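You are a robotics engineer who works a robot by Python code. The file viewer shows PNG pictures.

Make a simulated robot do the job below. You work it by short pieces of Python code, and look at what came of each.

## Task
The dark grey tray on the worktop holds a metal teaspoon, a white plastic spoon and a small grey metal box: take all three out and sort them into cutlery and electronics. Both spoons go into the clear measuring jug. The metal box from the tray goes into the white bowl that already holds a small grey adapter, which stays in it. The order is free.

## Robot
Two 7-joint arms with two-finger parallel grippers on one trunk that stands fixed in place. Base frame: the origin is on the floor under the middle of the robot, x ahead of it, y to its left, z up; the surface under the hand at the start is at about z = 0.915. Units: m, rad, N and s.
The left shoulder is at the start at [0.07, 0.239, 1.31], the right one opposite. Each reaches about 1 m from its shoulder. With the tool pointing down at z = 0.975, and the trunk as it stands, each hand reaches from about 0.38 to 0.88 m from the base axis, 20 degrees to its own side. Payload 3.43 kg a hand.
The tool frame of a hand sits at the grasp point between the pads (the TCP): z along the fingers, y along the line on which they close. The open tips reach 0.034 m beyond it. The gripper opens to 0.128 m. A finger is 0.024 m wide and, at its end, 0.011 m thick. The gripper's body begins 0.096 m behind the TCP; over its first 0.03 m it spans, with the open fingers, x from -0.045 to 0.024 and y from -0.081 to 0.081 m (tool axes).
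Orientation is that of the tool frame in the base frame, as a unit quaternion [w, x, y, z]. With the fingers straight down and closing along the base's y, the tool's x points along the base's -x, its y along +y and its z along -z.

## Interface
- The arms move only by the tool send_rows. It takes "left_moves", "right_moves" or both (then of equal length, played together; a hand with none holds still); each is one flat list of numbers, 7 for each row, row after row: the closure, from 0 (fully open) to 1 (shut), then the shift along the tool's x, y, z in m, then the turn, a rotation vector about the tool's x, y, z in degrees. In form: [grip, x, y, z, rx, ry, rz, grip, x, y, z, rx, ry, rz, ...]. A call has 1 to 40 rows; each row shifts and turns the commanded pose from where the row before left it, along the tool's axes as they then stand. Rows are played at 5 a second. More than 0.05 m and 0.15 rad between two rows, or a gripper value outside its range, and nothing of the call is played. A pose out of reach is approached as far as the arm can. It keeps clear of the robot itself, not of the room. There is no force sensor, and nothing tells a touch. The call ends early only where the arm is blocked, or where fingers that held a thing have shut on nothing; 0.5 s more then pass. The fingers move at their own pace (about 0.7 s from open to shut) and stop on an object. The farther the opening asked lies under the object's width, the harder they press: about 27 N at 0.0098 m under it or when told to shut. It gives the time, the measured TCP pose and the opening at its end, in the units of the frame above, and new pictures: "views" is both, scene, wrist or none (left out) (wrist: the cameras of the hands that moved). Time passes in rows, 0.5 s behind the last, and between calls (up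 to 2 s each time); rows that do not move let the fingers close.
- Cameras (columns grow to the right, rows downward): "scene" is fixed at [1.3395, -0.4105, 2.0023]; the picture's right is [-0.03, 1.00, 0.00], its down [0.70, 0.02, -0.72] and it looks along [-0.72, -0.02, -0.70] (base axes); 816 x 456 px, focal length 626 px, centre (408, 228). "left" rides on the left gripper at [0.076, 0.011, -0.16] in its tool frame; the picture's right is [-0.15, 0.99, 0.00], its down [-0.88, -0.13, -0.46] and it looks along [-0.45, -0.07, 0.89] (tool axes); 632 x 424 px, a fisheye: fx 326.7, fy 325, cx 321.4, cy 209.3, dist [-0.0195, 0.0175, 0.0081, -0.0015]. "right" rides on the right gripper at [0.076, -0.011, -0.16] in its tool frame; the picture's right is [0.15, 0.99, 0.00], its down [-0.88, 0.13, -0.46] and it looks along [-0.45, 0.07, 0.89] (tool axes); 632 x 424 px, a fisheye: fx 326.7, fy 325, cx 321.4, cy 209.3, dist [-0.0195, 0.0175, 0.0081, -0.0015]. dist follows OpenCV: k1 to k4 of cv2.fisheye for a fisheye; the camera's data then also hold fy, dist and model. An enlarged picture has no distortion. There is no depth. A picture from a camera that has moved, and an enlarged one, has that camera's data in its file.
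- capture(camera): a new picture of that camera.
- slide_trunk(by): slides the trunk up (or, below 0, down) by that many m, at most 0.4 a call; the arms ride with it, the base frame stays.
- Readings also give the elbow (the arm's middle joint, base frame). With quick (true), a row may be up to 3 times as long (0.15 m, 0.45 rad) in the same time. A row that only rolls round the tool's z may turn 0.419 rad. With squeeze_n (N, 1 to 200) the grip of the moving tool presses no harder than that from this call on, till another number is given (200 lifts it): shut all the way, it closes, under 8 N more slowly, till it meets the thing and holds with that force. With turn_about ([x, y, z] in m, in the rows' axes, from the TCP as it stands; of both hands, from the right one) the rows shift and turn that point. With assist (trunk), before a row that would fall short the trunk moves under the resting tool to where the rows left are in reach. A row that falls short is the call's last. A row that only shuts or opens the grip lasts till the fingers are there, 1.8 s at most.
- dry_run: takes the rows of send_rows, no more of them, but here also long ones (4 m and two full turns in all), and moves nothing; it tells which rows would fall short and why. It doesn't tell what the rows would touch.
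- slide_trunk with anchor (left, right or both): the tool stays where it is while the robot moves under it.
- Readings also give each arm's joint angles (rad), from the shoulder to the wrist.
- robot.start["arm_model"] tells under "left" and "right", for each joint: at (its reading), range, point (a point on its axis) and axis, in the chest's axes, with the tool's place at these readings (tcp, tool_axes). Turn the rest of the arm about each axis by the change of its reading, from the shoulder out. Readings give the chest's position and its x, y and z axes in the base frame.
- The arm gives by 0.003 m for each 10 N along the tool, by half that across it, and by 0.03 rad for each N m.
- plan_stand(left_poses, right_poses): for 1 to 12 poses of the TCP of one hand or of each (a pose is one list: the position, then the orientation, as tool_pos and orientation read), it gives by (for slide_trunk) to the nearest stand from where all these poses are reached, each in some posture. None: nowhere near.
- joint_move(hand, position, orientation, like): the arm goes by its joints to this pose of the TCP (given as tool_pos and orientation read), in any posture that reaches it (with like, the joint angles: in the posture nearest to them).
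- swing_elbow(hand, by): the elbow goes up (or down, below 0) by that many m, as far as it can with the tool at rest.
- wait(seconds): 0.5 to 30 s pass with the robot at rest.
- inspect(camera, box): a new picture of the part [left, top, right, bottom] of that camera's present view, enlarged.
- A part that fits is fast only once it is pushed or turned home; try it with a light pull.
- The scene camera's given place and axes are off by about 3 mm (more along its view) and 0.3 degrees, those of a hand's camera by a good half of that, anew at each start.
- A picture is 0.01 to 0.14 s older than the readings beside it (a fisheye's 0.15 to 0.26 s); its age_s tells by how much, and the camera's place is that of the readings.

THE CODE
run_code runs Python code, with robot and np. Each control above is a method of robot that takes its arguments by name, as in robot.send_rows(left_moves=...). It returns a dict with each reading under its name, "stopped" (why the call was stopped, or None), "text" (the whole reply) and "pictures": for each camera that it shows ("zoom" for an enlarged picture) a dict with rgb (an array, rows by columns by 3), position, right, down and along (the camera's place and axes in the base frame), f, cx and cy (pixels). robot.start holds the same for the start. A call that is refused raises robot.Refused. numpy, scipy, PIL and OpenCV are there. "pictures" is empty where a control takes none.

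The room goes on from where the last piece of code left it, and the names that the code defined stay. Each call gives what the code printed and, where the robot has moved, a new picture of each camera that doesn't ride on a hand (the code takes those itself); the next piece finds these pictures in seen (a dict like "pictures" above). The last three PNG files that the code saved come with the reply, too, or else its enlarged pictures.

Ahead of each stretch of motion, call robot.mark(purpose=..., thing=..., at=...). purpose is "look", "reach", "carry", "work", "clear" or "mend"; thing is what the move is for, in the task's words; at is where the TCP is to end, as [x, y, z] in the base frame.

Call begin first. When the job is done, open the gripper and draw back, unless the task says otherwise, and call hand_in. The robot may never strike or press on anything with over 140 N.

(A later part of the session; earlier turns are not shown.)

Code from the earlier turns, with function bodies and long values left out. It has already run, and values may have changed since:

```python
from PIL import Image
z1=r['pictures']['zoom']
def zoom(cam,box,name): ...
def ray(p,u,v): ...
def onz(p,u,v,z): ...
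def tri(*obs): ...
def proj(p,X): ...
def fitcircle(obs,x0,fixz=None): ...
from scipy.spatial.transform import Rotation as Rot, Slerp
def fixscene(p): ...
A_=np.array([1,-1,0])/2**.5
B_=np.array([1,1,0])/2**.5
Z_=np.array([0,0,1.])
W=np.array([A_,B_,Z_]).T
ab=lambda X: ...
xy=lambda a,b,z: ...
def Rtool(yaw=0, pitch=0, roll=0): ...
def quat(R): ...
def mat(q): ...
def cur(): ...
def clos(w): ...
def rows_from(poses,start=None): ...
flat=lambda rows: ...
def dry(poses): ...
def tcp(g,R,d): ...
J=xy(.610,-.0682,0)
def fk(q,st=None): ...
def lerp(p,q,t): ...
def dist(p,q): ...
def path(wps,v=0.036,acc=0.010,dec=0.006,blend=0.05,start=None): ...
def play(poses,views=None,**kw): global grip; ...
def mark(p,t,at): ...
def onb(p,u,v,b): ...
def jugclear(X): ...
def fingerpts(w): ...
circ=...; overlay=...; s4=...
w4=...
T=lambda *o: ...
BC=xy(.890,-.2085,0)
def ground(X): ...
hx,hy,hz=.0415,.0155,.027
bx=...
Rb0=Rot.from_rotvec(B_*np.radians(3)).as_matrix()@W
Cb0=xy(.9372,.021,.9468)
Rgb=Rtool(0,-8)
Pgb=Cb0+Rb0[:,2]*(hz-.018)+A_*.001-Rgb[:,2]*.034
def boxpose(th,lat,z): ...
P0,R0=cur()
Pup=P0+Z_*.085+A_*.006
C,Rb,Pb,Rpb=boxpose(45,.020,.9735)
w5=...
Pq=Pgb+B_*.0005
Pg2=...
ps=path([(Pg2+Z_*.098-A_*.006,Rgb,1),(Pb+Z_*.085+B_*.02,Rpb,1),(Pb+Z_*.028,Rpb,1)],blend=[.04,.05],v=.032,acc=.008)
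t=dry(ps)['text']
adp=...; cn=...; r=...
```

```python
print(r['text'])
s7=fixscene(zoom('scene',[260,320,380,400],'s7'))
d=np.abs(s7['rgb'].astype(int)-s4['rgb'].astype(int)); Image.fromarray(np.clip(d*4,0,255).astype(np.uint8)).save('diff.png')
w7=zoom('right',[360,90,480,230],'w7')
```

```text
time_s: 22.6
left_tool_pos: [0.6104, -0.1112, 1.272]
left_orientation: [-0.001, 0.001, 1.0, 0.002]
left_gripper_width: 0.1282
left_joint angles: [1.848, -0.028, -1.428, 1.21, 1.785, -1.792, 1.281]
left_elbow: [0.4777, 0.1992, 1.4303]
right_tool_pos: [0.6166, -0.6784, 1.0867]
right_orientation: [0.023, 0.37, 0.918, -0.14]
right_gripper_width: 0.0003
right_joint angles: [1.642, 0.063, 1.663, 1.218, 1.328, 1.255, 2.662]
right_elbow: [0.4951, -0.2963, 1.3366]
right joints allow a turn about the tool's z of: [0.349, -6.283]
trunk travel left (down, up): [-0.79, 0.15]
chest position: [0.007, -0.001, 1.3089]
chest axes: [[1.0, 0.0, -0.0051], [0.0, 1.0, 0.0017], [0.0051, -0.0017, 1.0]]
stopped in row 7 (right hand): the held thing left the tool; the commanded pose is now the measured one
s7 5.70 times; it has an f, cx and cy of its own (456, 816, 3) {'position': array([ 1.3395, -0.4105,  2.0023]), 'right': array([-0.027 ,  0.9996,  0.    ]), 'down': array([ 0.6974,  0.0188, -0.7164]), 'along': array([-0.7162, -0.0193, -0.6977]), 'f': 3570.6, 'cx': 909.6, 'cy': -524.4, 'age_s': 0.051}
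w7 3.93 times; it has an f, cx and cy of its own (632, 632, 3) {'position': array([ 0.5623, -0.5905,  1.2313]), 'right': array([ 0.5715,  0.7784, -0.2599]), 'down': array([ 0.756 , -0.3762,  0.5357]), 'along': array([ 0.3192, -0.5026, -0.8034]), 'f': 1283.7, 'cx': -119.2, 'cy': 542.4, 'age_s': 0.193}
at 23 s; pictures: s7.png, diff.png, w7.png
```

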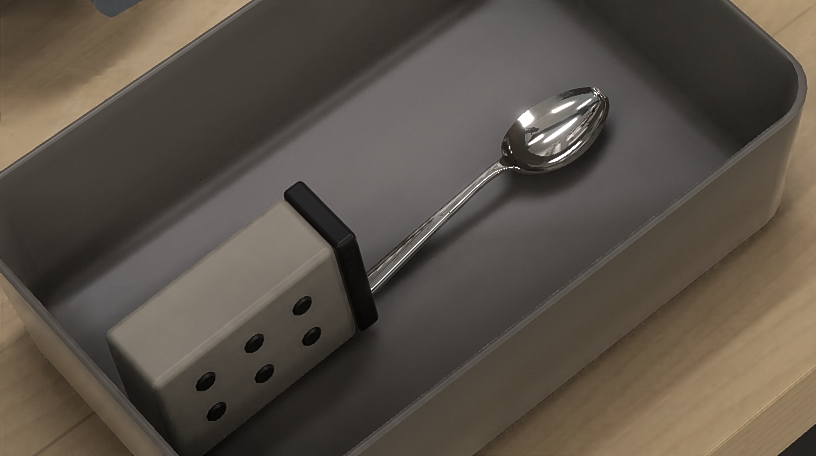

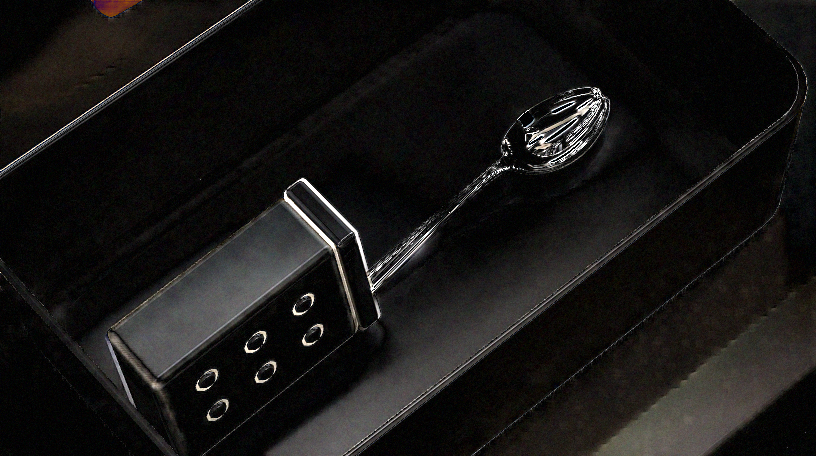

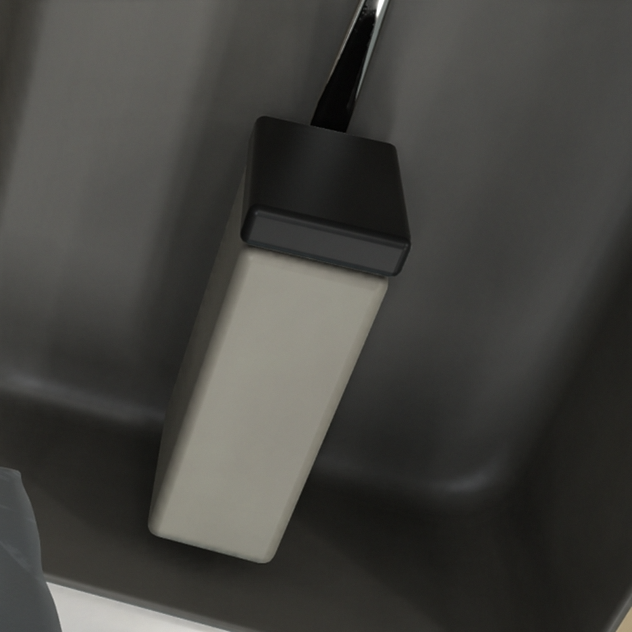

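```python
print(T((s7,301,181),(w7,254,206)),T((s7,355,235),(w7,411,239)),T((s7,106,331),(w7,148,533)),T((s7,157,388),(w7,269,564)))
Cb0=xy(.9382,.0206,.9468)
Pgb=Cb0+Rb0[:,2]*(hz-.032)+A_*.0015-Rgb[:,2]*.034
for th in(30,35,40):
  for lat in(.02,.022,.024):
    C,Rb,P,R=boxpose(th,lat,1.0); g1,g2=ground(C+bx@Rb.T); dz=min(g1.min(),g2.min())
    C,Rb,P,R=boxpose(th,lat,1-dz); f1,f2=ground(P+fingerpts(.038)@R.T)
    print(th,lat,'z',round(1-dz,4),'gap wall/adapter',round(g1.min()-dz,4),round(g2.min()-dz,4),'fingers',round(f1.min(),4),round(f2.min(),4))
ps=path([(Pgb-Rgb[:,2]*.085,Rgb,clos(.058)),(Pgb,Rgb,clos(.058))],blend=[.035],v=.028,acc=.008,dec=.005)
ps=[(P,R,clos(.058)) for P,R,g in ps]
for P,R,g in ps: print(ab(P+R[:,2]*.034))
t=dry(ps)['text']; print(t)
if t.startswith('every'):
    mark('mend','small grey metal box',Pgb)
    r=play(ps,squeeze_n=200)
    if not r['stopped'] and np.linalg.norm(cur()[0]-Pgb)<.005:
        r=play([(Pgb,Rgb,clos(.04)),(Pgb,Rgb,1.0),(Pgb,Rgb,1.0)],views='wrist'); w8=r['pictures']['right']; Image.fromarray(w8['rgb']).save('w8.png')
        s8=fixscene(zoom('scene',[240,310,370,410],'s8'))
```

```text
(array([0.8981, 0.0011, 0.9696]), [0.0018, 0.0018]) (array([0.8977, 0.0317, 0.9694]), [0.0014, 0.0014]) (array([0.9802, 0.0023, 0.9674]), [0.0023, 0.0023]) (array([0.9803, 0.0312, 0.9664]), [0.0023, 0.0023])
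30 0.02 z 0.9791 gap wall/adapter 0.0072 0.0 fingers 0.0369 0.0082
30 0.022 z 0.9756 gap wall/adapter 0.0007 0.0 fingers 0.0334 0.0047
30 0.024 z 0.9786 gap wall/adapter 0.0 0.0064 fingers 0.0364 0.0077
35 0.02 z 0.9758 gap wall/adapter 0.0044 0.0 fingers 0.0317 0.003
35 0.022 z 0.9748 gap wall/adapter 0.0 0.0023 fingers 0.0307 0.002
35 0.024 z 0.9787 gap wall/adapter 0.0 0.0086 fingers 0.0345 0.0058
40 0.02 z 0.9727 gap wall/adapter 0.0022 0.0 fingers 0.0269 -0.0018
40 0.022 z 0.9743 gap wall/adapter 0.0 0.0039 fingers 0.0285 -0.0002
40 0.024 z 0.9782 gap wall/adapter 0.0 0.0101 fingers 0.0324 0.0037
[ 0.9212 -0.0477  1.0524]
[ 0.9223 -0.036   1.0478]
[ 0.9241 -0.0167  1.0402]
[0.9271 0.0075 1.0257]
[0.9309 0.0196 1.0023]
[0.934  0.0206 0.9807]
[0.9363 0.0206 0.9638]
[0.938  0.0206 0.9517]
[0.9391 0.0206 0.9444]
[0.9394 0.0206 0.9418]
every row is in reach
rows 10 stopped None ab [0.933  0.0223 0.9755] err [-0.0017  0.0017  0.    ] rot err [-0.0168  0.1836 -0.0949] w 0.0584 elbow [0.5825 0.1117 1.2872] [1.543, 0.141, 1.833, 1.04, 1.524, 1.206, 2.737] t 25.2
rows 3 stopped None ab [0.9359 0.0189 0.9763] err [ 0.0011 -0.0017  0.0008] rot err [-0.148  -0.1332 -0.0857] w 0.0296 elbow [0.5807 0.1116 1.2894] [1.543, 0.143, 1.833, 1.04, 1.527, 1.199, 2.733] t 26.1
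s8 4.56 times; it has an f, cx and cy of its own (456, 816, 3) {'position': array([ 1.3395, -0.4105,  2.0023]), 'right': array([-0.027 ,  0.9996,  0.    ]), 'down': array([ 0.6974,  0.0188, -0.7164]), 'along': array([-0.7162, -0.0193, -0.6977]), 'f': 2856.5, 'cx': 877.7, 'cy': -373.9, 'age_s': 0.041}
at 26 s; pictures: scene, w8.png, s8.png
```

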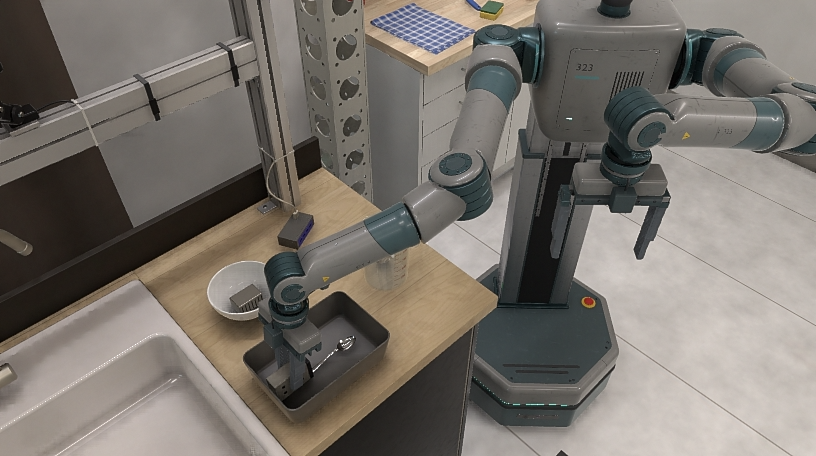

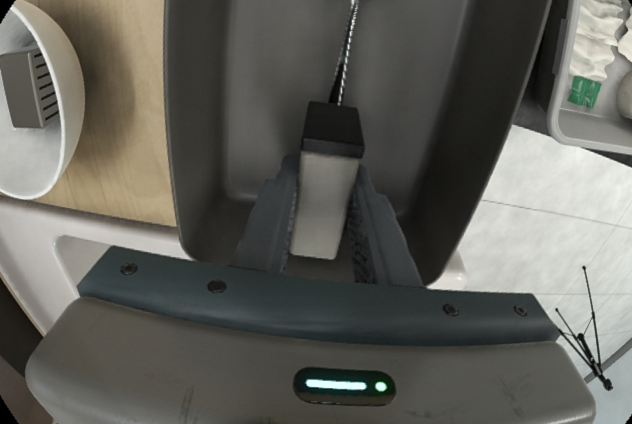

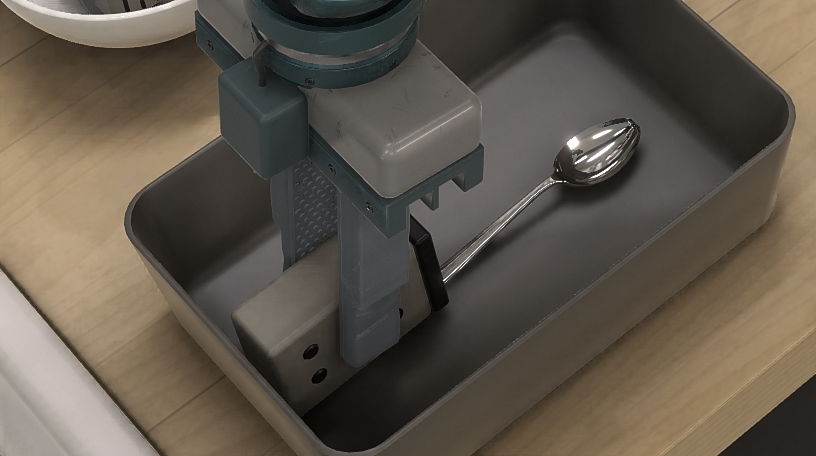

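```python
Pg2,Rg2=cur()
C,Rb,Pb,Rpb=boxpose(34,.0215,.9765)
mark('carry','small grey metal box',Pb)
r=play(path([(Pg2+Z_*.025,Rg2,1)],v=.012,acc=.004,dec=.006),views='wrist'); w9=r['pictures']['right']
Image.fromarray(np.hstack([w8['rgb'][60:300,220:440],w9['rgb'][60:300,220:440]])).resize((880,480)).save('w9.png')
s9=fixscene(zoom('scene',[240,310,370,410],'s9'))
```

```text
rows 5 stopped None ab [0.9365 0.0185 1.0011] err [ 0.0006 -0.0004 -0.0002] rot err [-0.0873 -0.2112  0.006 ] w 0.0296 elbow [0.5775 0.1153 1.3051] [1.578, 0.134, 1.813, 1.063, 1.51, 1.225, 2.726] t 27.7
s9 4.56 times; it has an f, cx and cy of its own (456, 816, 3) {'position': array([ 1.3395, -0.4105,  2.0023]), 'right': array([-0.027 ,  0.9996,  0.    ]), 'down': array([ 0.6974,  0.0188, -0.7164]), 'along': array([-0.7162, -0.0193, -0.6977]), 'f': 2856.5, 'cx': 877.7, 'cy': -373.9, 'age_s': 0.023}
at 28 s; pictures: scene, w9.png, s9.png
```

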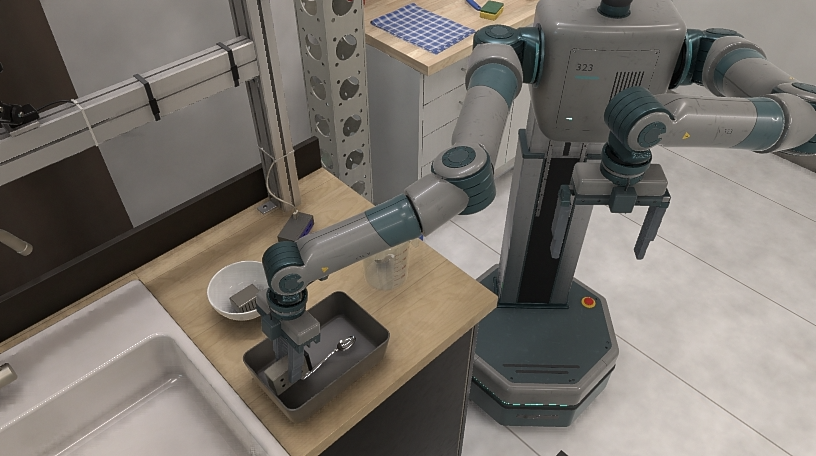

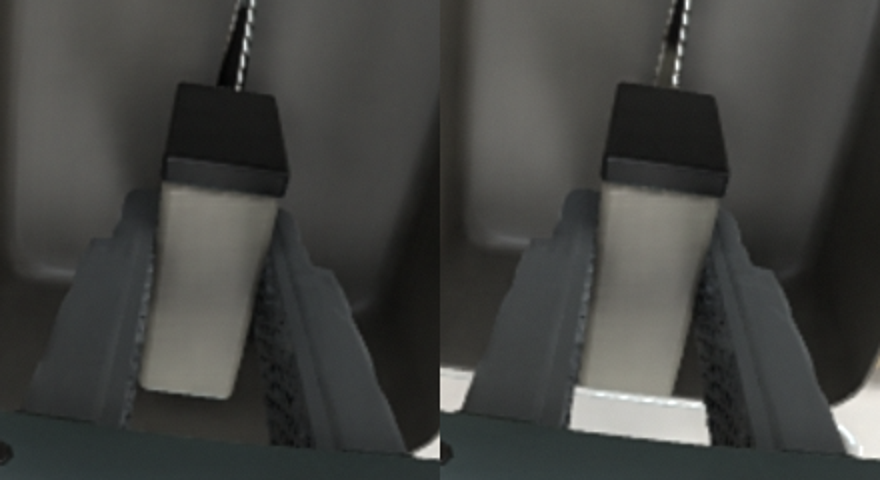

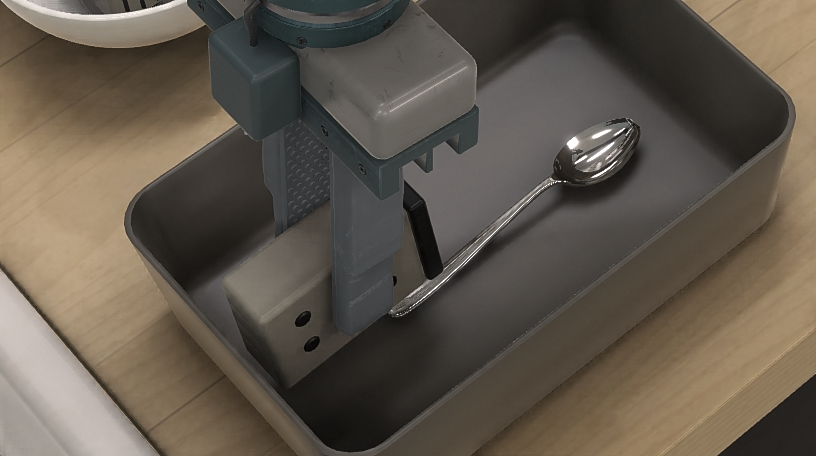

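```python
ps=path([(Pg2+Z_*.092-A_*.006,Rgb,1),(Pb+Z_*.07+B_*.02,Rpb,1),(Pb+Z_*.022,Rpb,1)],blend=[.03,.04],v=.026,acc=.005,dec=.005)
bT=(Cb0+bx@Rb0.T-Pgb)@Rgb
for P,R,g in ps:
    Y=(P+bT@R.T)@W; print(Y.min(0))
t=dry(ps+[(Pb,Rpb,1)])['text']; print(t)
if t.startswith('every'):
    mark('carry','small grey metal box',Pb)
    r=play(ps,views='wrist'); w6=r['pictures']['right']
    P,R=cur()
    cT=(Cb0+cn@Rb0.T-Pgb)@Rgb
    sets=[(circ(BC,.073,.983),(255,0,0)),(adp,(0,0,255)),(P+cT@R.T,(0,255,0))]
    w6z=zoom('right',[210,30,450,290],'w6');overlay(w6z,sets,'w6.png')
    s6=fixscene(zoom('scene',[195,230,305,335],'s6')); overlay(s6,sets,'s6.png')
    l7=zoom('left',[50,115,115,215],'l7')
```

```text
[0.8972 0.003  0.9461]
[0.8964 0.003  0.9532]
[0.8952 0.0031 0.965 ]
[0.8935 0.0032 0.9814]
[ 0.8903 -0.0032  1.001 ]
[ 0.8851 -0.028   1.0099]
[ 0.8802 -0.0562  1.0098]
[ 0.8754 -0.0844  1.0099]
[ 0.8706 -0.1123  1.0103]
[ 0.8657 -0.1401  1.011 ]
[ 0.8609 -0.1678  1.0119]
[ 0.8561 -0.1952  1.0131]
[ 0.8516 -0.2218  1.0112]
[ 0.849  -0.2411  1.0015]
[ 0.8485 -0.2496  0.9875]
[ 0.8485 -0.2542  0.9765]
[ 0.8485 -0.257   0.9698]
[ 0.8485 -0.2579  0.9674]
every row is in reach
rows 18 stopped None ab [ 0.8846 -0.214   1.0217] err [-0.0004  0.0001 -0.0004] rot err [0.0255 0.3671 0.2284] w 0.0296 elbow [0.5684 0.1253 1.2473] [1.433, 0.103, 1.635, 1.435, 1.368, 0.965, 2.442] t 31.6
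w6 2.08 times; it has an f, cx and cy of its own (632, 632, 3) {'position': array([ 0.4498, -0.6531,  1.1467]), 'right': array([ 0.469 ,  0.6689, -0.5767]), 'down': array([ 0.8696, -0.2353,  0.4342]), 'along': array([ 0.1547, -0.7052, -0.692 ]), 'f': 680.7, 'cx': 292.1, 'cy': 448.7, 'age_s': 0.195}
s6 4.34 times; it has an f, cx and cy of its own (456, 816, 3) {'position': array([ 1.3395, -0.4105,  2.0023]), 'right': array([-0.027 ,  0.9996,  0.    ]), 'down': array([ 0.6974,  0.0188, -0.7164]), 'along': array([-0.7162, -0.0193, -0.6977]), 'f': 2720.5, 'cx': 1094.2, 'cy': -8.7, 'age_s': 0.052}
l7 4.57 times; it has an f, cx and cy of its own (632, 632, 3) {'position': array([ 0.5372, -0.099 ,  1.4317]), 'right': array([0.1456, 0.9894, 0.0013]), 'down': array([ 0.8816, -0.1304,  0.4535]), 'along': array([ 0.4489, -0.0649, -0.8912]), 'f': 1493.8, 'cx': 1720.6, 'cy': 597.1, 'age_s': 0.241}
at 32 s; pictures: scene, w6.png, s6.png, l7.png
```

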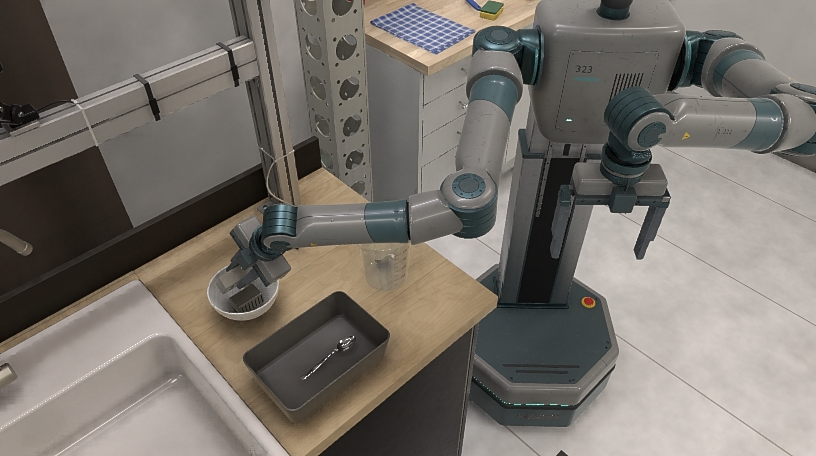

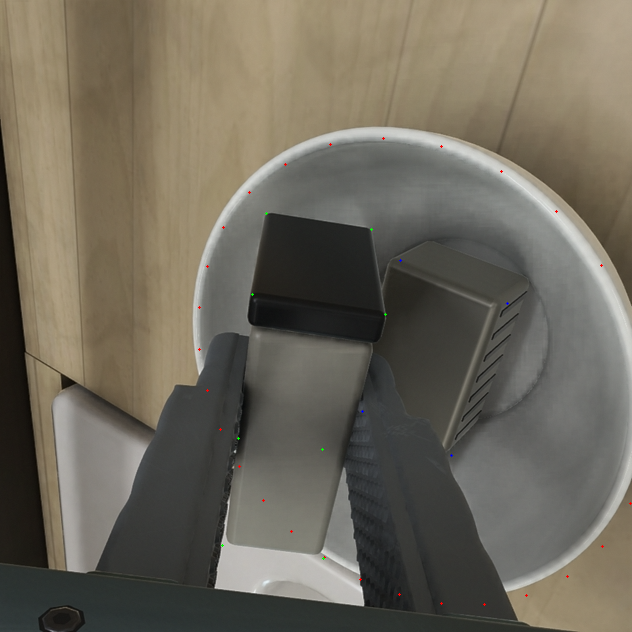

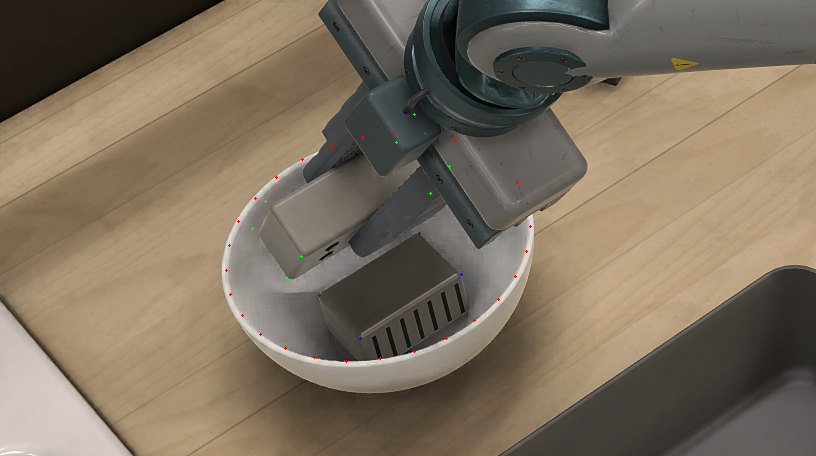

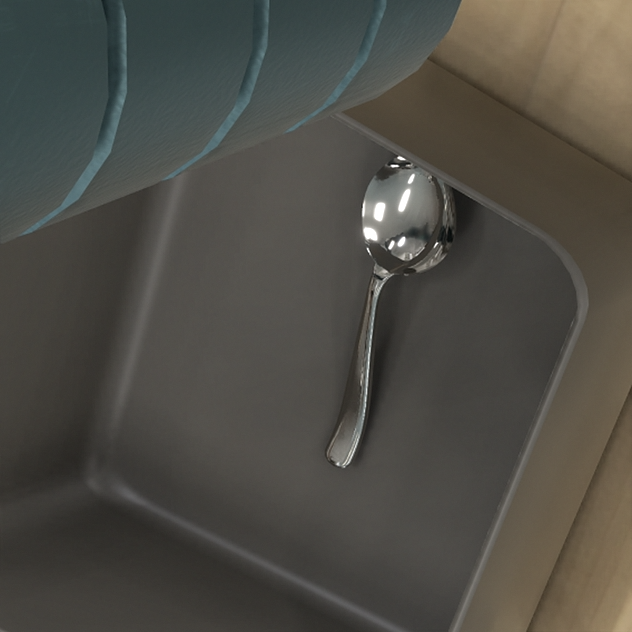

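```python
mark('carry','small grey metal box',Pb)
r=play(path([(Pb,Rpb,1)],v=.012,acc=.005,dec=.003))
if not r['stopped']:
    mark('clear','small grey metal box',Pb)
    r=play([(*cur(),clos(.039))],views='wrist')
w6z=zoom('right',[210,30,450,290],'w6')
s6=fixscene(zoom('scene',[195,230,305,335],'s6'))
s7=fixscene(zoom('scene',[285,322,375,392],'s7'))
```

```text
rows 5 stopped None ab [ 0.8834 -0.2152  1.0029] err [-0.0016 -0.0011  0.0028] rot err [ 0.6043 -0.1712  0.0491] w 0.0296 elbow [0.5682 0.1189 1.2282] [1.398, 0.101, 1.649, 1.424, 1.389, 0.939, 2.456] t 32.8
rows 1 stopped None ab [ 0.8846 -0.2131  1.0012] err [ 0.0012  0.0021 -0.0017] rot err [-0.58    0.1876 -0.093 ] w 0.0395 elbow [0.5659 0.12   1.2345] [1.401, 0.105, 1.655, 1.421, 1.393, 0.944, 2.452] t 33.7
w6 2.08 times; it has an f, cx and cy of its own (632, 632, 3) {'position': array([ 0.4491, -0.6516,  1.1249]), 'right': array([ 0.4665,  0.6703, -0.5771]), 'down': array([ 0.8698, -0.2294,  0.4367]), 'along': array([ 0.1603, -0.7058, -0.6901]), 'f': 680.7, 'cx': 292.1, 'cy': 448.7, 'age_s': 0.176}
s6 4.34 times; it has an f, cx and cy of its own (456, 816, 3) {'position': array([ 1.3395, -0.4105,  2.0023]), 'right': array([-0.027 ,  0.9996,  0.    ]), 'down': array([ 0.6974,  0.0188, -0.7164]), 'along': array([-0.7162, -0.0193, -0.6977]), 'f': 2720.5, 'cx': 1094.2, 'cy': -8.7, 'age_s': 0.033}
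s7 6.51 times; it has an f, cx and cy of its own (456, 816, 3) {'position': array([ 1.3395, -0.4105,  2.0023]), 'right': array([-0.027 ,  0.9996,  0.    ]), 'down': array([ 0.6974,  0.0188, -0.7164]), 'along': array([-0.7162, -0.0193, -0.6977]), 'f': 4080.7, 'cx': 916.1, 'cy': -612.3, 'age_s': 0.033}
at 34 s; pictures: scene, w6.png, s6.png, s7.png
```

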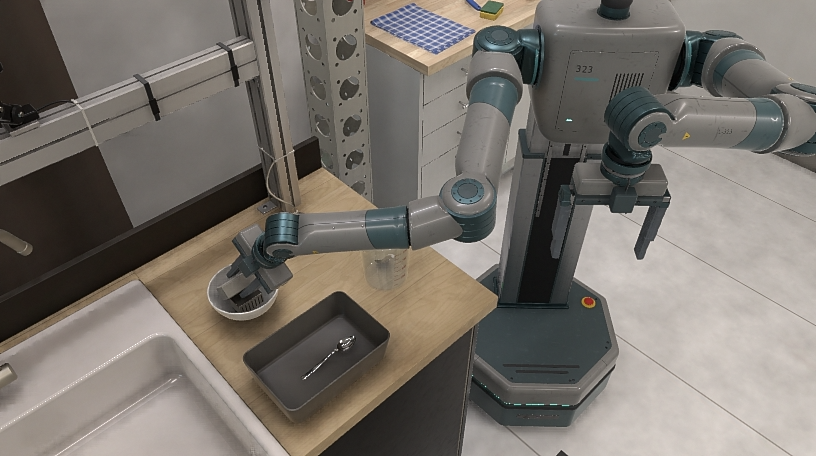

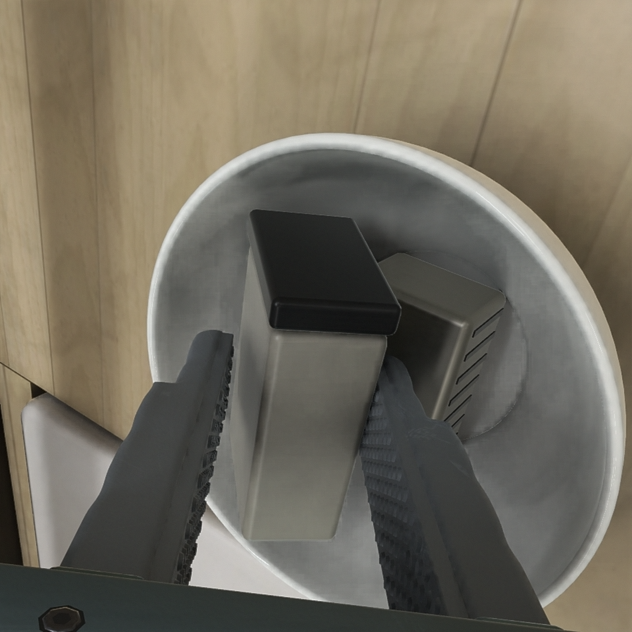

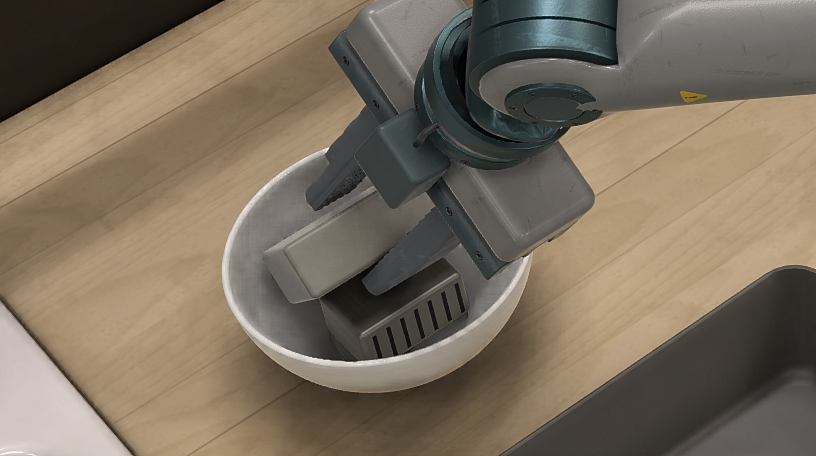

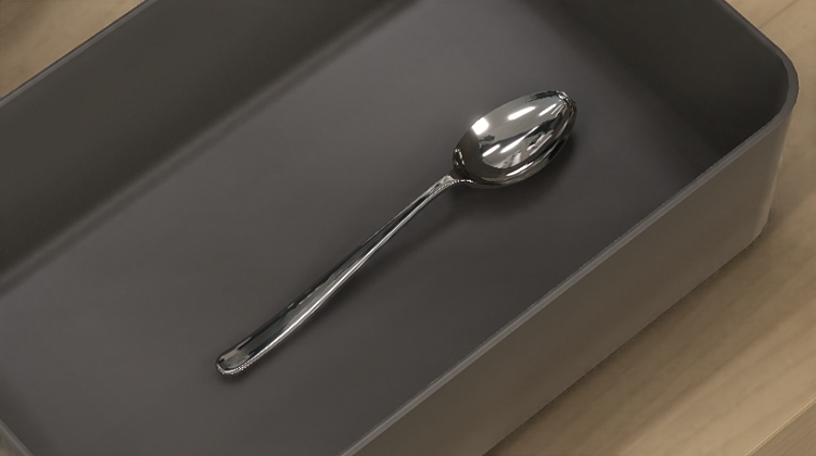

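```python
print('end',T((s7,222,371),(l7,335,465)),'neck',T((s7,454,178),(l7,380,274)),'tip',T((s7,570,96),(l7,401,156)))
for uv in[(222,371),(250,350),(280,326),(310,301),(340,274),(370,247),(400,221),(430,195),(454,178),(570,96)]: print(uv,ab(onb(s7,*uv,.0205)))
# match centre lines of the two views
cl=np.array([(335,465),(341,450),(349,425),(356,400),(362,365),(367,330),(373,295),(380,274)],float)
tt=np.linspace(0,len(cl)-1,400); cld=np.c_[np.interp(tt,range(len(cl)),cl[:,0]),np.interp(tt,range(len(cl)),cl[:,1])]
for uv in[(250,350),(280,326),(310,301),(340,274),(370,247),(400,221),(430,195)]:
    best=None
    for c in cld:
        X,_=tri((s7,*uv),(l7,*c)); o,d=ray(s7,*uv); e=np.linalg.norm(np.cross(X-o,d))
        if best is None or e<best[0]: best=(e,X)
    print(uv,ab(best[1]))
sj=fixscene(zoom('scene',[345,225,425,300],'sj'))
```

```text
end (array([0.9188, 0.0237, 0.9196]), [0.0006, 0.0006]) neck (array([0.8272, 0.0235, 0.9296]), [0.0006, 0.0006]) tip (array([0.7806, 0.0222, 0.9308]), [0.0021, 0.0021])
(222, 371) [0.9175 0.0205 0.9155]
(250, 350) [0.9069 0.0205 0.9156]
(280, 326) [0.8953 0.0205 0.9164]
(310, 301) [0.8835 0.0205 0.9177]
(340, 274) [0.8715 0.0205 0.9201]
(370, 247) [0.8595 0.0205 0.9224]
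(400, 221) [0.8474 0.0205 0.9242]
(430, 195) [0.8352 0.0205 0.9261]
(454, 178) [0.8256 0.0205 0.9257]
(570, 96) [0.7781 0.0205 0.9238]
(250, 350) [0.8984 0.0041 0.8877]
(280, 326) [0.8891 0.009  0.8967]
(310, 301) [0.8788 0.0121 0.9034]
(340, 274) [0.8668 0.0123 0.906 ]
(370, 247) [0.8516 0.0072 0.8998]
(400, 221) [0.8452 0.0171 0.9179]
(430, 195) [0.8366 0.0232 0.9293]
sj 6.08 times; it has an f, cx and cy of its own (456, 816, 3) {'position': array([ 1.3395, -0.4105,  2.0023]), 'right': array([-0.027 ,  0.9996,  0.    ]), 'down': array([ 0.6974,  0.0188, -0.7164]), 'along': array([-0.7162, -0.0193, -0.6977]), 'f': 3808.7, 'cx': 547.8, 'cy': 18.2, 'age_s': 0.033}
at 34 s; pictures: sj.png
```

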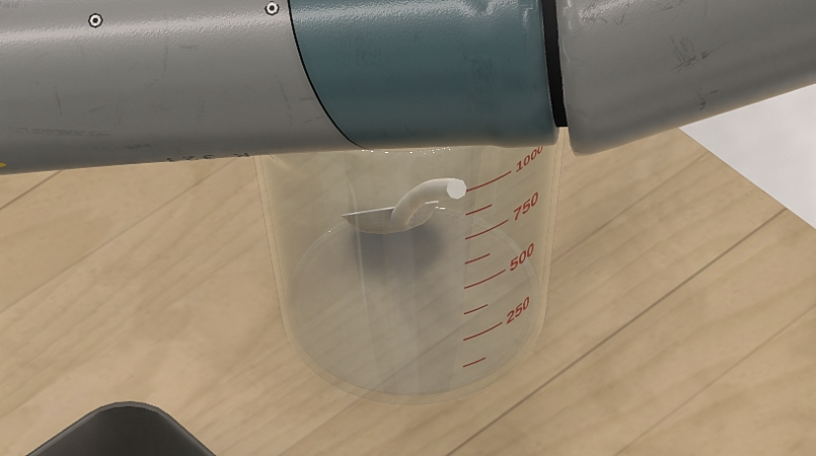

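```python
P0,R0=cur()
Rt=Rtool(0,5); tipT=xy(.871,.023,.9195); Pt=tipT-Rt[:,2]*.034
ps=path([(P0-R0[:,2]*.10,R0,clos(.041)),(Pt+Z_*.125,Rt,clos(.03)),(Pt+Z_*.03,Rt,clos(.03))],blend=[.035,.045],v=.034,acc=.004,dec=.006)
for P,R,g in ps: print(ab(P+R[:,2]*.034))
t=dry(ps+[(Pt,Rt,1)])['text']; print(t)
if t.startswith('every'):
    mark('reach','metal teaspoon',Pt)
    r=play(ps,views='wrist'); wa=r['pictures']['right']; Image.fromarray(wa['rgb']).save('wa.png')
    waz=zoom('right',[235,25,415,215],'waz')
    sa=fixscene(zoom('scene',[195,250,385,400],'sa'))
```

```text
[ 0.8906 -0.2306  0.9753]
[ 0.8895 -0.2273  0.9803]
[ 0.8876 -0.2218  0.9883]
[ 0.885  -0.2142  0.9996]
[ 0.8816 -0.2045  1.0139]
[ 0.8775 -0.1925  1.0313]
[ 0.8737 -0.1728  1.047 ]
[ 0.8719 -0.1428  1.0521]
[ 0.8717 -0.1095  1.0498]
[ 0.8715 -0.0755  1.0479]
[ 0.8713 -0.0413  1.0463]
[ 0.8711 -0.007   1.0435]
[0.871  0.0186 1.0231]
[0.871  0.023  0.9972]
[0.871  0.023  0.9766]
[0.871  0.023  0.9617]
[0.871  0.023  0.9527]
[0.871  0.023  0.9495]
every row is in reach
rows 18 stopped None ab [0.873  0.0228 0.9816] err [-0.001  -0.0002 -0.0018] rot err [ 0.1212  0.0455 -0.3905] w 0.0304 elbow [0.5746 0.1236 1.2964] [1.562, 0.115, 1.833, 1.094, 1.422, 1.41, 2.731] t 38.3
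waz 2.84 times; it has an f, cx and cy of its own (632, 632, 3) {'position': array([ 0.5818, -0.5666,  1.1494]), 'right': array([0.5902, 0.8072, 0.0112]), 'down': array([ 0.7451, -0.55  ,  0.3772]), 'along': array([ 0.3107, -0.2143, -0.926 ]), 'f': 929.4, 'cx': 303.2, 'cy': 615.2, 'age_s': 0.188}
sa 3.04 times; it has an f, cx and cy of its own (456, 816, 3) {'position': array([ 1.3395, -0.4105,  2.0023]), 'right': array([-0.027 ,  0.9996,  0.    ]), 'down': array([ 0.6974,  0.0188, -0.7164]), 'along': array([-0.7162, -0.0193, -0.6977]), 'f': 1904.3, 'cx': 766.7, 'cy': -66.9, 'age_s': 0.046}
at 38 s; pictures: scene, wa.png, waz.png, sa.png
```

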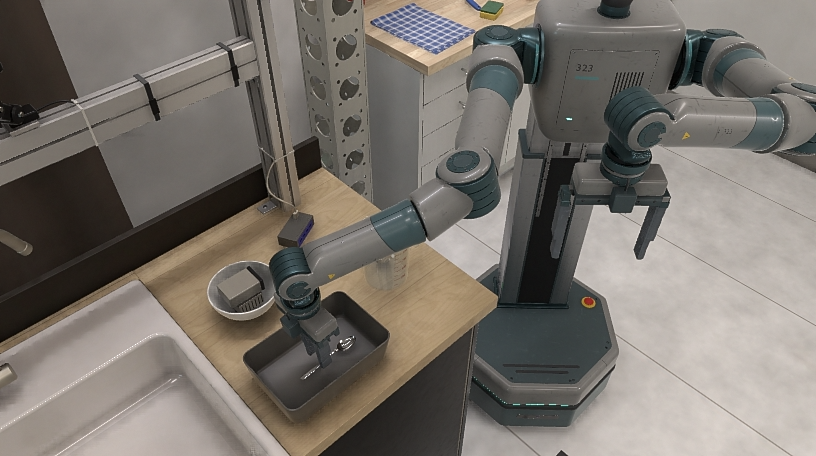

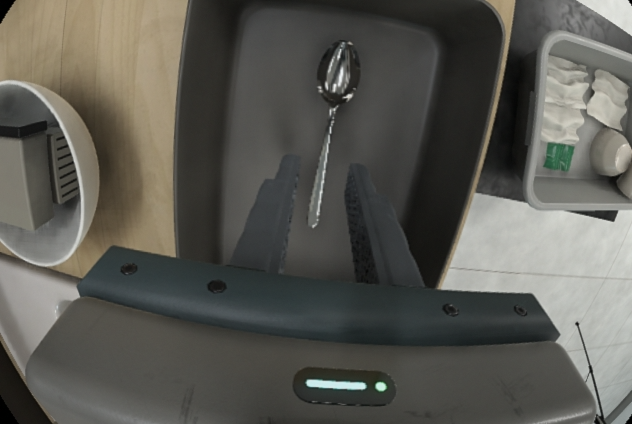

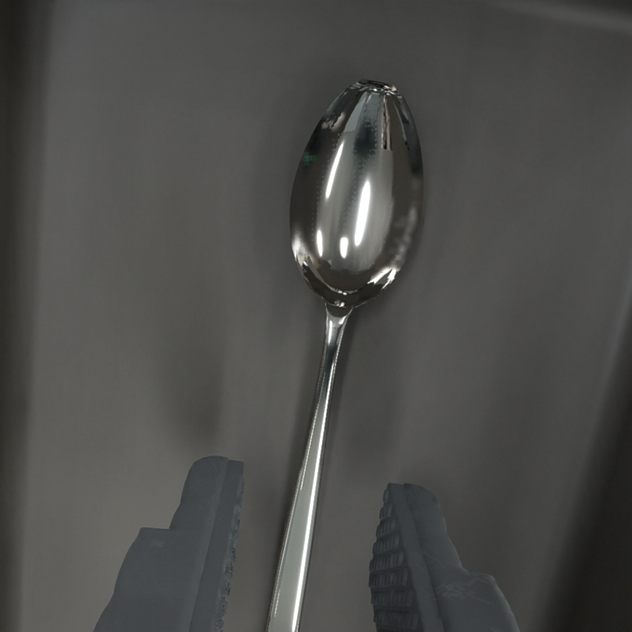

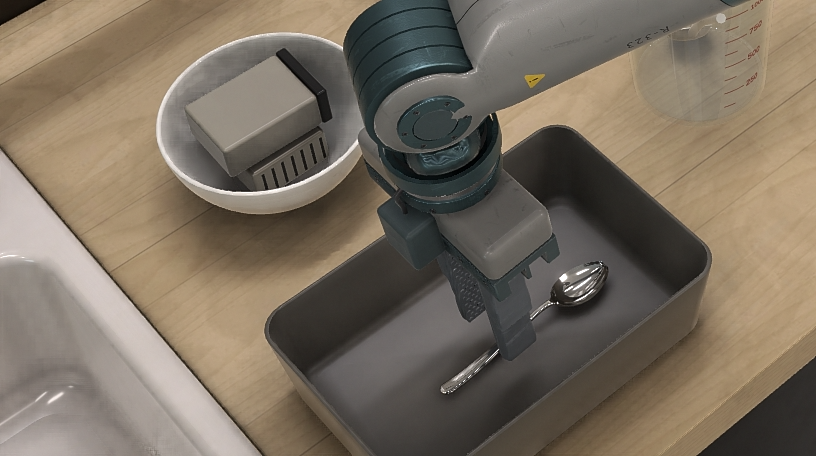

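```python
print('end',T((s7,222,371),(wa,313,227)),'neck',T((s7,454,178),(waz,339,310)),'tip',T((s7,570,96),(waz,378,81)))
for uv,z in[((286,630),.92),((297,550),.922),((311,470),.926),((324,390),.929)]: print(ab(onz(waz,*uv,z)))
sb=fixscene(zoom('scene',[292,330,362,386],'sb'))
P,R=cur()
F=[P+R@[x,y,.034] for x in(-.012,.012) for y in(-.0152,.0152,.0262)]
overlay(sb,[(F,(0,255,0))],'sb.png')
print('white end',T((sj,456,189),(w4,324,217)),'neck',T((sj,402,222),(w4,342,52)),'bowl',T((sj,391,209),(w4,346,25)))
print('tray floor corner',T((z1,490,112),(wa,243,20)))
```

```text
end (array([0.9192, 0.0235, 0.9209]), [0.0001, 0.0001]) neck (array([0.8263, 0.0231, 0.9293]), [0.0008, 0.0008]) tip (array([0.7801, 0.0238, 0.9292]), [0.0003, 0.0003])
[0.9089 0.0237 0.92  ]
[0.8856 0.0231 0.922 ]
[0.8635 0.0232 0.926 ]
[0.8437 0.0231 0.929 ]
sb 8.14 times; it has an f, cx and cy of its own (456, 816, 3) {'position': array([ 1.3395, -0.4105,  2.0023]), 'right': array([-0.027 ,  0.9996,  0.    ]), 'down': array([ 0.6974,  0.0188, -0.7164]), 'along': array([-0.7162, -0.0193, -0.6977]), 'f': 5100.9, 'cx': 1067.6, 'cy': -830.6, 'age_s': 0.046}
white end (array([ 0.6289, -0.0205,  1.0293]), [0.001, 0.001]) neck (array([ 0.5994, -0.0848,  0.9392]), [0.0007, 0.0007]) bowl (array([ 0.592 , -0.0997,  0.9292]), [0.0007, 0.0007])
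tray floor corner (array([ 0.767 , -0.0448,  0.9187]), [0.0057, 0.0057])
at 38 s; pictures: sb.png
```

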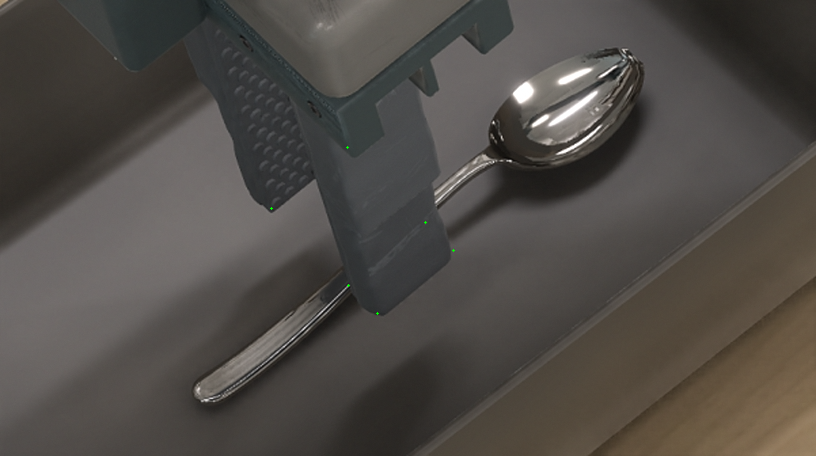

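```python
mark('reach','metal teaspoon',Pt)
Pq=Pt-Z_*.0005
ps=path([(Pq,Rt,clos(.022))],v=.015,acc=.008,dec=.003); ps+=[(Pq,Rt,1.0),(Pq,Rt,1.0)]
r=play(ps,views='wrist'); wb=r['pictures']['right']
Pgt,Rgt=cur()
wbz=zoom('right',[235,5,425,215],'wbz')
sb=fixscene(zoom('scene',[292,330,362,386],'sb'))
```

```text
rows 8 stopped None ab [0.8748 0.0233 0.9553] err [0.0009 0.0003 0.0024] rot err [ 0.0505 -0.0606  0.2243] w 0.0068 elbow [0.5757 0.1201 1.2782] [1.52, 0.127, 1.852, 1.059, 1.447, 1.384, 2.754] t 40.4
wbz 2.48 times; it has an f, cx and cy of its own (632, 632, 3) {'position': array([ 0.5831, -0.5654,  1.12  ]), 'right': array([0.5973, 0.802 , 0.0124]), 'down': array([ 0.7396, -0.5568,  0.3781]), 'along': array([ 0.3101, -0.2167, -0.9256]), 'f': 808.8, 'cx': 288.2, 'cy': 617.0, 'age_s': 0.169}
sb 8.14 times; it has an f, cx and cy of its own (456, 816, 3) {'position': array([ 1.3395, -0.4105,  2.0023]), 'right': array([-0.027 ,  0.9996,  0.    ]), 'down': array([ 0.6974,  0.0188, -0.7164]), 'along': array([-0.7162, -0.0193, -0.6977]), 'f': 5100.9, 'cx': 1067.6, 'cy': -830.6, 'age_s': 0.027}
at 40 s; pictures: scene, wbz.png, sb.png
```

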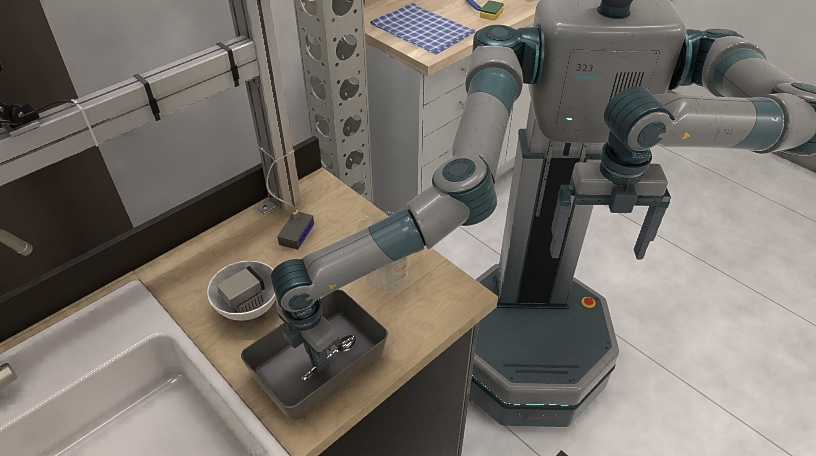

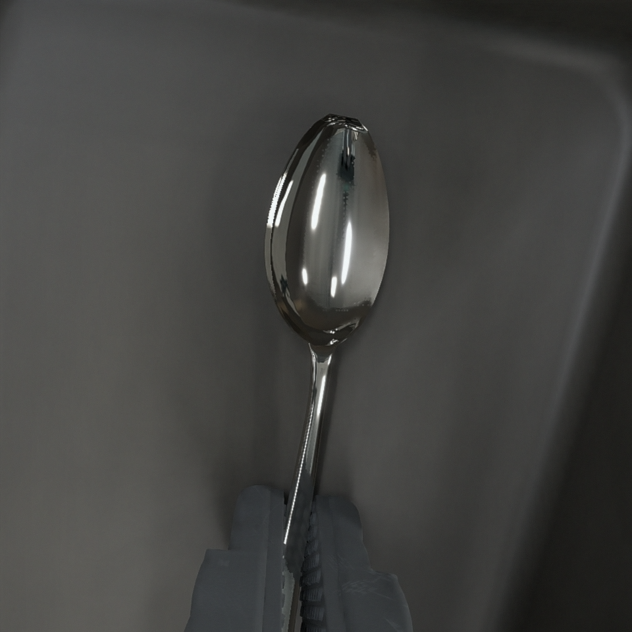

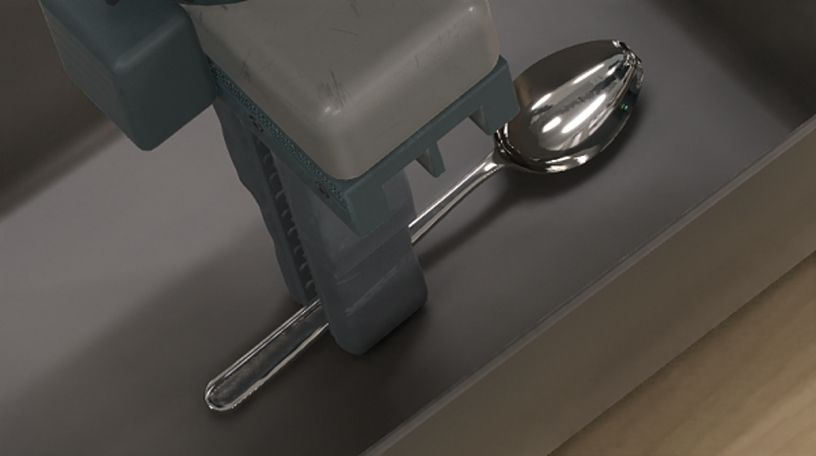

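```python
mark('carry','metal teaspoon',J+Z_*1.04)
r=play(path([(Pgt+Z_*.025,Rgt,1)],v=.012,acc=.004,dec=.006),views='wrist'); wc=r['pictures']['right']
wcz=zoom('right',[235,5,425,215],'wcz')
sc2=fixscene(zoom('scene',[287,322,357,378],'sc2'))
lc=zoom('left',[50,115,115,215],'lc')
```

```text
rows 5 stopped None ab [0.8745 0.0232 0.9767] err [-0.0003 -0.0001 -0.0036] rot err [0.044  0.1057 0.0018] w 0.0068 elbow [0.5758 0.1187 1.2931] [1.553, 0.119, 1.833, 1.086, 1.429, 1.408, 2.744] t 41.7
wcz 2.48 times; it has an f, cx and cy of its own (632, 632, 3) {'position': array([ 0.5834, -0.566 ,  1.143 ]), 'right': array([0.5986, 0.8011, 0.0097]), 'down': array([ 0.7396, -0.5572,  0.3775]), 'along': array([ 0.3079, -0.2188, -0.9259]), 'f': 808.8, 'cx': 288.2, 'cy': 617.0, 'age_s': 0.168}
sc2 8.14 times; it has an f, cx and cy of its own (456, 816, 3) {'position': array([ 1.3395, -0.4105,  2.0023]), 'right': array([-0.027 ,  0.9996,  0.    ]), 'down': array([ 0.6974,  0.0188, -0.7164]), 'along': array([-0.7162, -0.0193, -0.6977]), 'f': 5100.9, 'cx': 1108.3, 'cy': -765.4, 'age_s': 0.026}
lc 4.57 times; it has an f, cx and cy of its own (632, 632, 3) {'position': array([ 0.5372, -0.0988,  1.4317]), 'right': array([0.1455, 0.9894, 0.0012]), 'down': array([ 0.8817, -0.1303,  0.4535]), 'along': array([ 0.4489, -0.0649, -0.8912]), 'f': 1493.8, 'cx': 1720.6, 'cy': 597.1, 'age_s': 0.248}
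at 42 s; pictures: scene, wcz.png, sc2.png, lc.png
```

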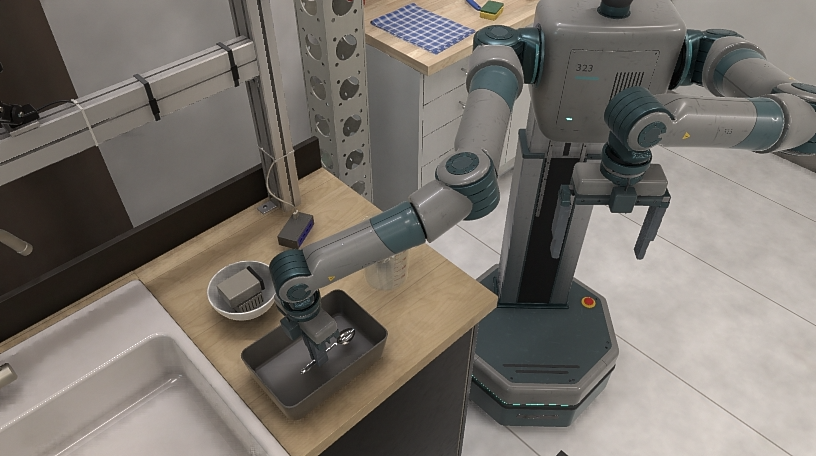

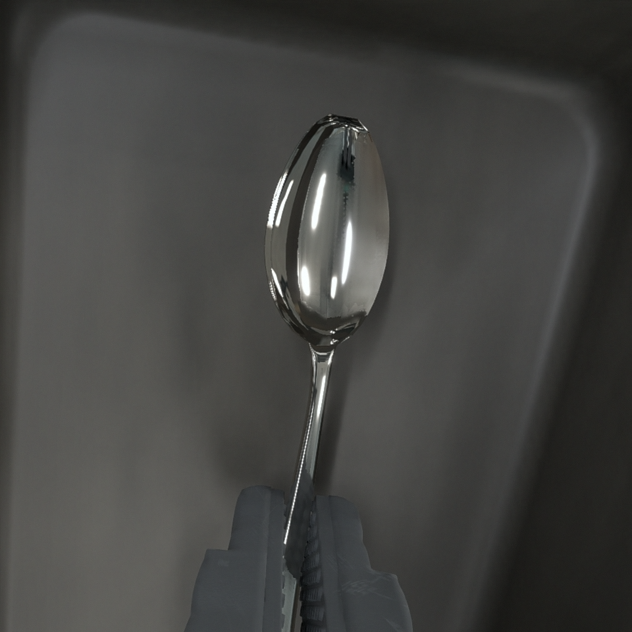

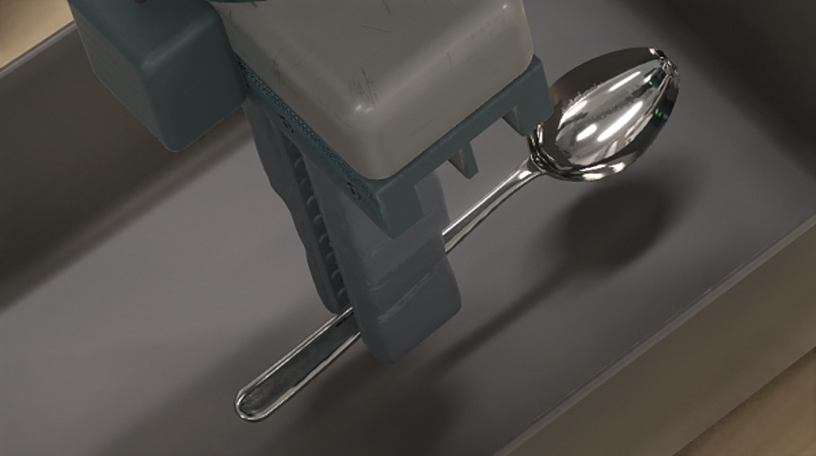

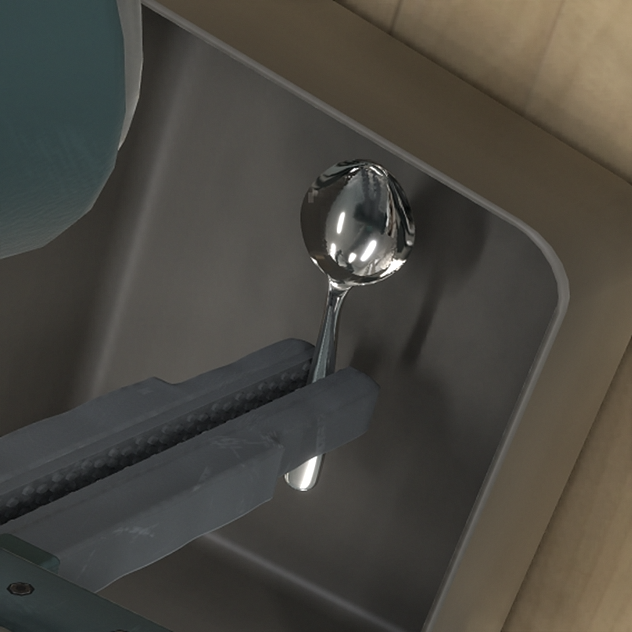

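```python
P,R=cur()
e1=tri((sc2,242,412),(lc,299,490)); e2=tri((sc2,535,166),(lc,339,284),(wcz,322,347)); e3=tri((sc2,668,58),(lc,368,162),(wcz,346,117))
for e in(e1,e2,e3): print(ab(e[0]),e[1],(e[0]-P)@R)
En,Nk,Tp=e1[0],e2[0],e3[0]
tp=[En+B_*s*.005 for s in(-1,1)]+[En+(Nk-En)*t for t in np.linspace(0,1,12)]
for t in np.linspace(0,1,8):
    c=Nk+(Tp-Nk)*t; k=np.sqrt(max(0,1-(2*t-1)**2)); tp+=[c+B_*.014*k,c-B_*.014*k,c-Z_*.011*k]
tT=(np.array(tp)-P)@R
We,Wn,Wb=xy(.6289,-.0205,1.0293),xy(.5994,-.0848,.9392),xy(.592,-.0997,.9292)
hw=(We-Wb)*[1,1,0];hw/=np.linalg.norm(hw); nw=-hw*.8+Z_*.6
WH=np.array([Wn+(We-Wn)*t+nw*.004*4*t*(1-t) for t in np.linspace(0,1,30)])
WB=np.array([Wb+rr*(np.cos(t)*(hw*.83+Z_*.55)+np.sin(t)*np.cross(Z_,hw)) for t in np.linspace(0,6.28,14) for rr in(.008,.017)])
WS=np.r_[WH,WB]
def boxd(X,lo,hi): return np.linalg.norm(np.maximum(0,np.maximum(lo-X,X-hi)),axis=1)
FP=fingerpts(.018)
def clear(P,R):
    X=P+tT@R.T; Y=(WS-P)@R
    return (jugclear(X).min(),jugclear(P+FP@R.T).min(),np.linalg.norm(X[:,None]-WS[None],axis=2).min()-.004,boxd(Y,np.array([-.012,-.02,-.09]),np.array([.012,.02,.034])).min()-.004),X[:,2].min()
for yaw in(62,70,80,90,100,115,130):
    best=None
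    h=Rot.from_euler('z',yaw,degrees=True).apply(A_); n=np.cross(Z_,h)
    for pit in(-48,-52,-56,-60,-64,-68):
        R=Rtool(yaw,pit)
        for l in np.arange(.012,.042,.003):
            for s in(-.012,-.006,0,.006,.012):
                ok=None
                for z in np.arange(1.06,1.0,-.002):
                    Pq=J+h*l+n*s+Z_*z-R[:,2]*.03; c,zz=clear(Pq,R)
                    if min(c[:2])<.007 or min(c[2:])<.003: break
                    ok=(zz,pit,l,s,z,np.array(c))
                if ok and(best is None or ok[0]<best[0]): best=ok
    print(yaw,np.array(best[:5]),best[5])
```

```text
[0.9167 0.0269 0.9419] [0.0019, 0.0019] [-0.0451  0.0039  0.031 ]
[0.8238 0.0239 0.9496] [0.0014, 0.0016, 0.0003] [0.0481 0.0005 0.0315]
[0.7782 0.0211 0.9488] [0.0015, 0.0013, 0.0004] [ 0.0935 -0.0024  0.0362]
62 [  0.9503 -48.       0.018    0.       1.024 ] [0.0081 0.0074 0.0068 0.0119]
70 [  0.9503 -48.       0.018    0.       1.024 ] [0.0081 0.0074 0.0074 0.0122]
80 [  0.9503 -48.       0.018    0.       1.024 ] [0.0081 0.0074 0.0084 0.0118]
90 [  0.9503 -48.       0.018    0.       1.024 ] [0.0081 0.0074 0.0091 0.0104]
100 [  0.9503 -48.       0.018    0.       1.024 ] [0.0081 0.0074 0.0098 0.0082]
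115 [  0.9503 -48.       0.018    0.       1.024 ] [0.0081 0.0074 0.0106 0.0056]
130 [  0.9503 -48.       0.018    0.       1.024 ] [0.0081 0.0074 0.0109 0.0042]
at 42 s; pictures: none, as the robot has not moved
```

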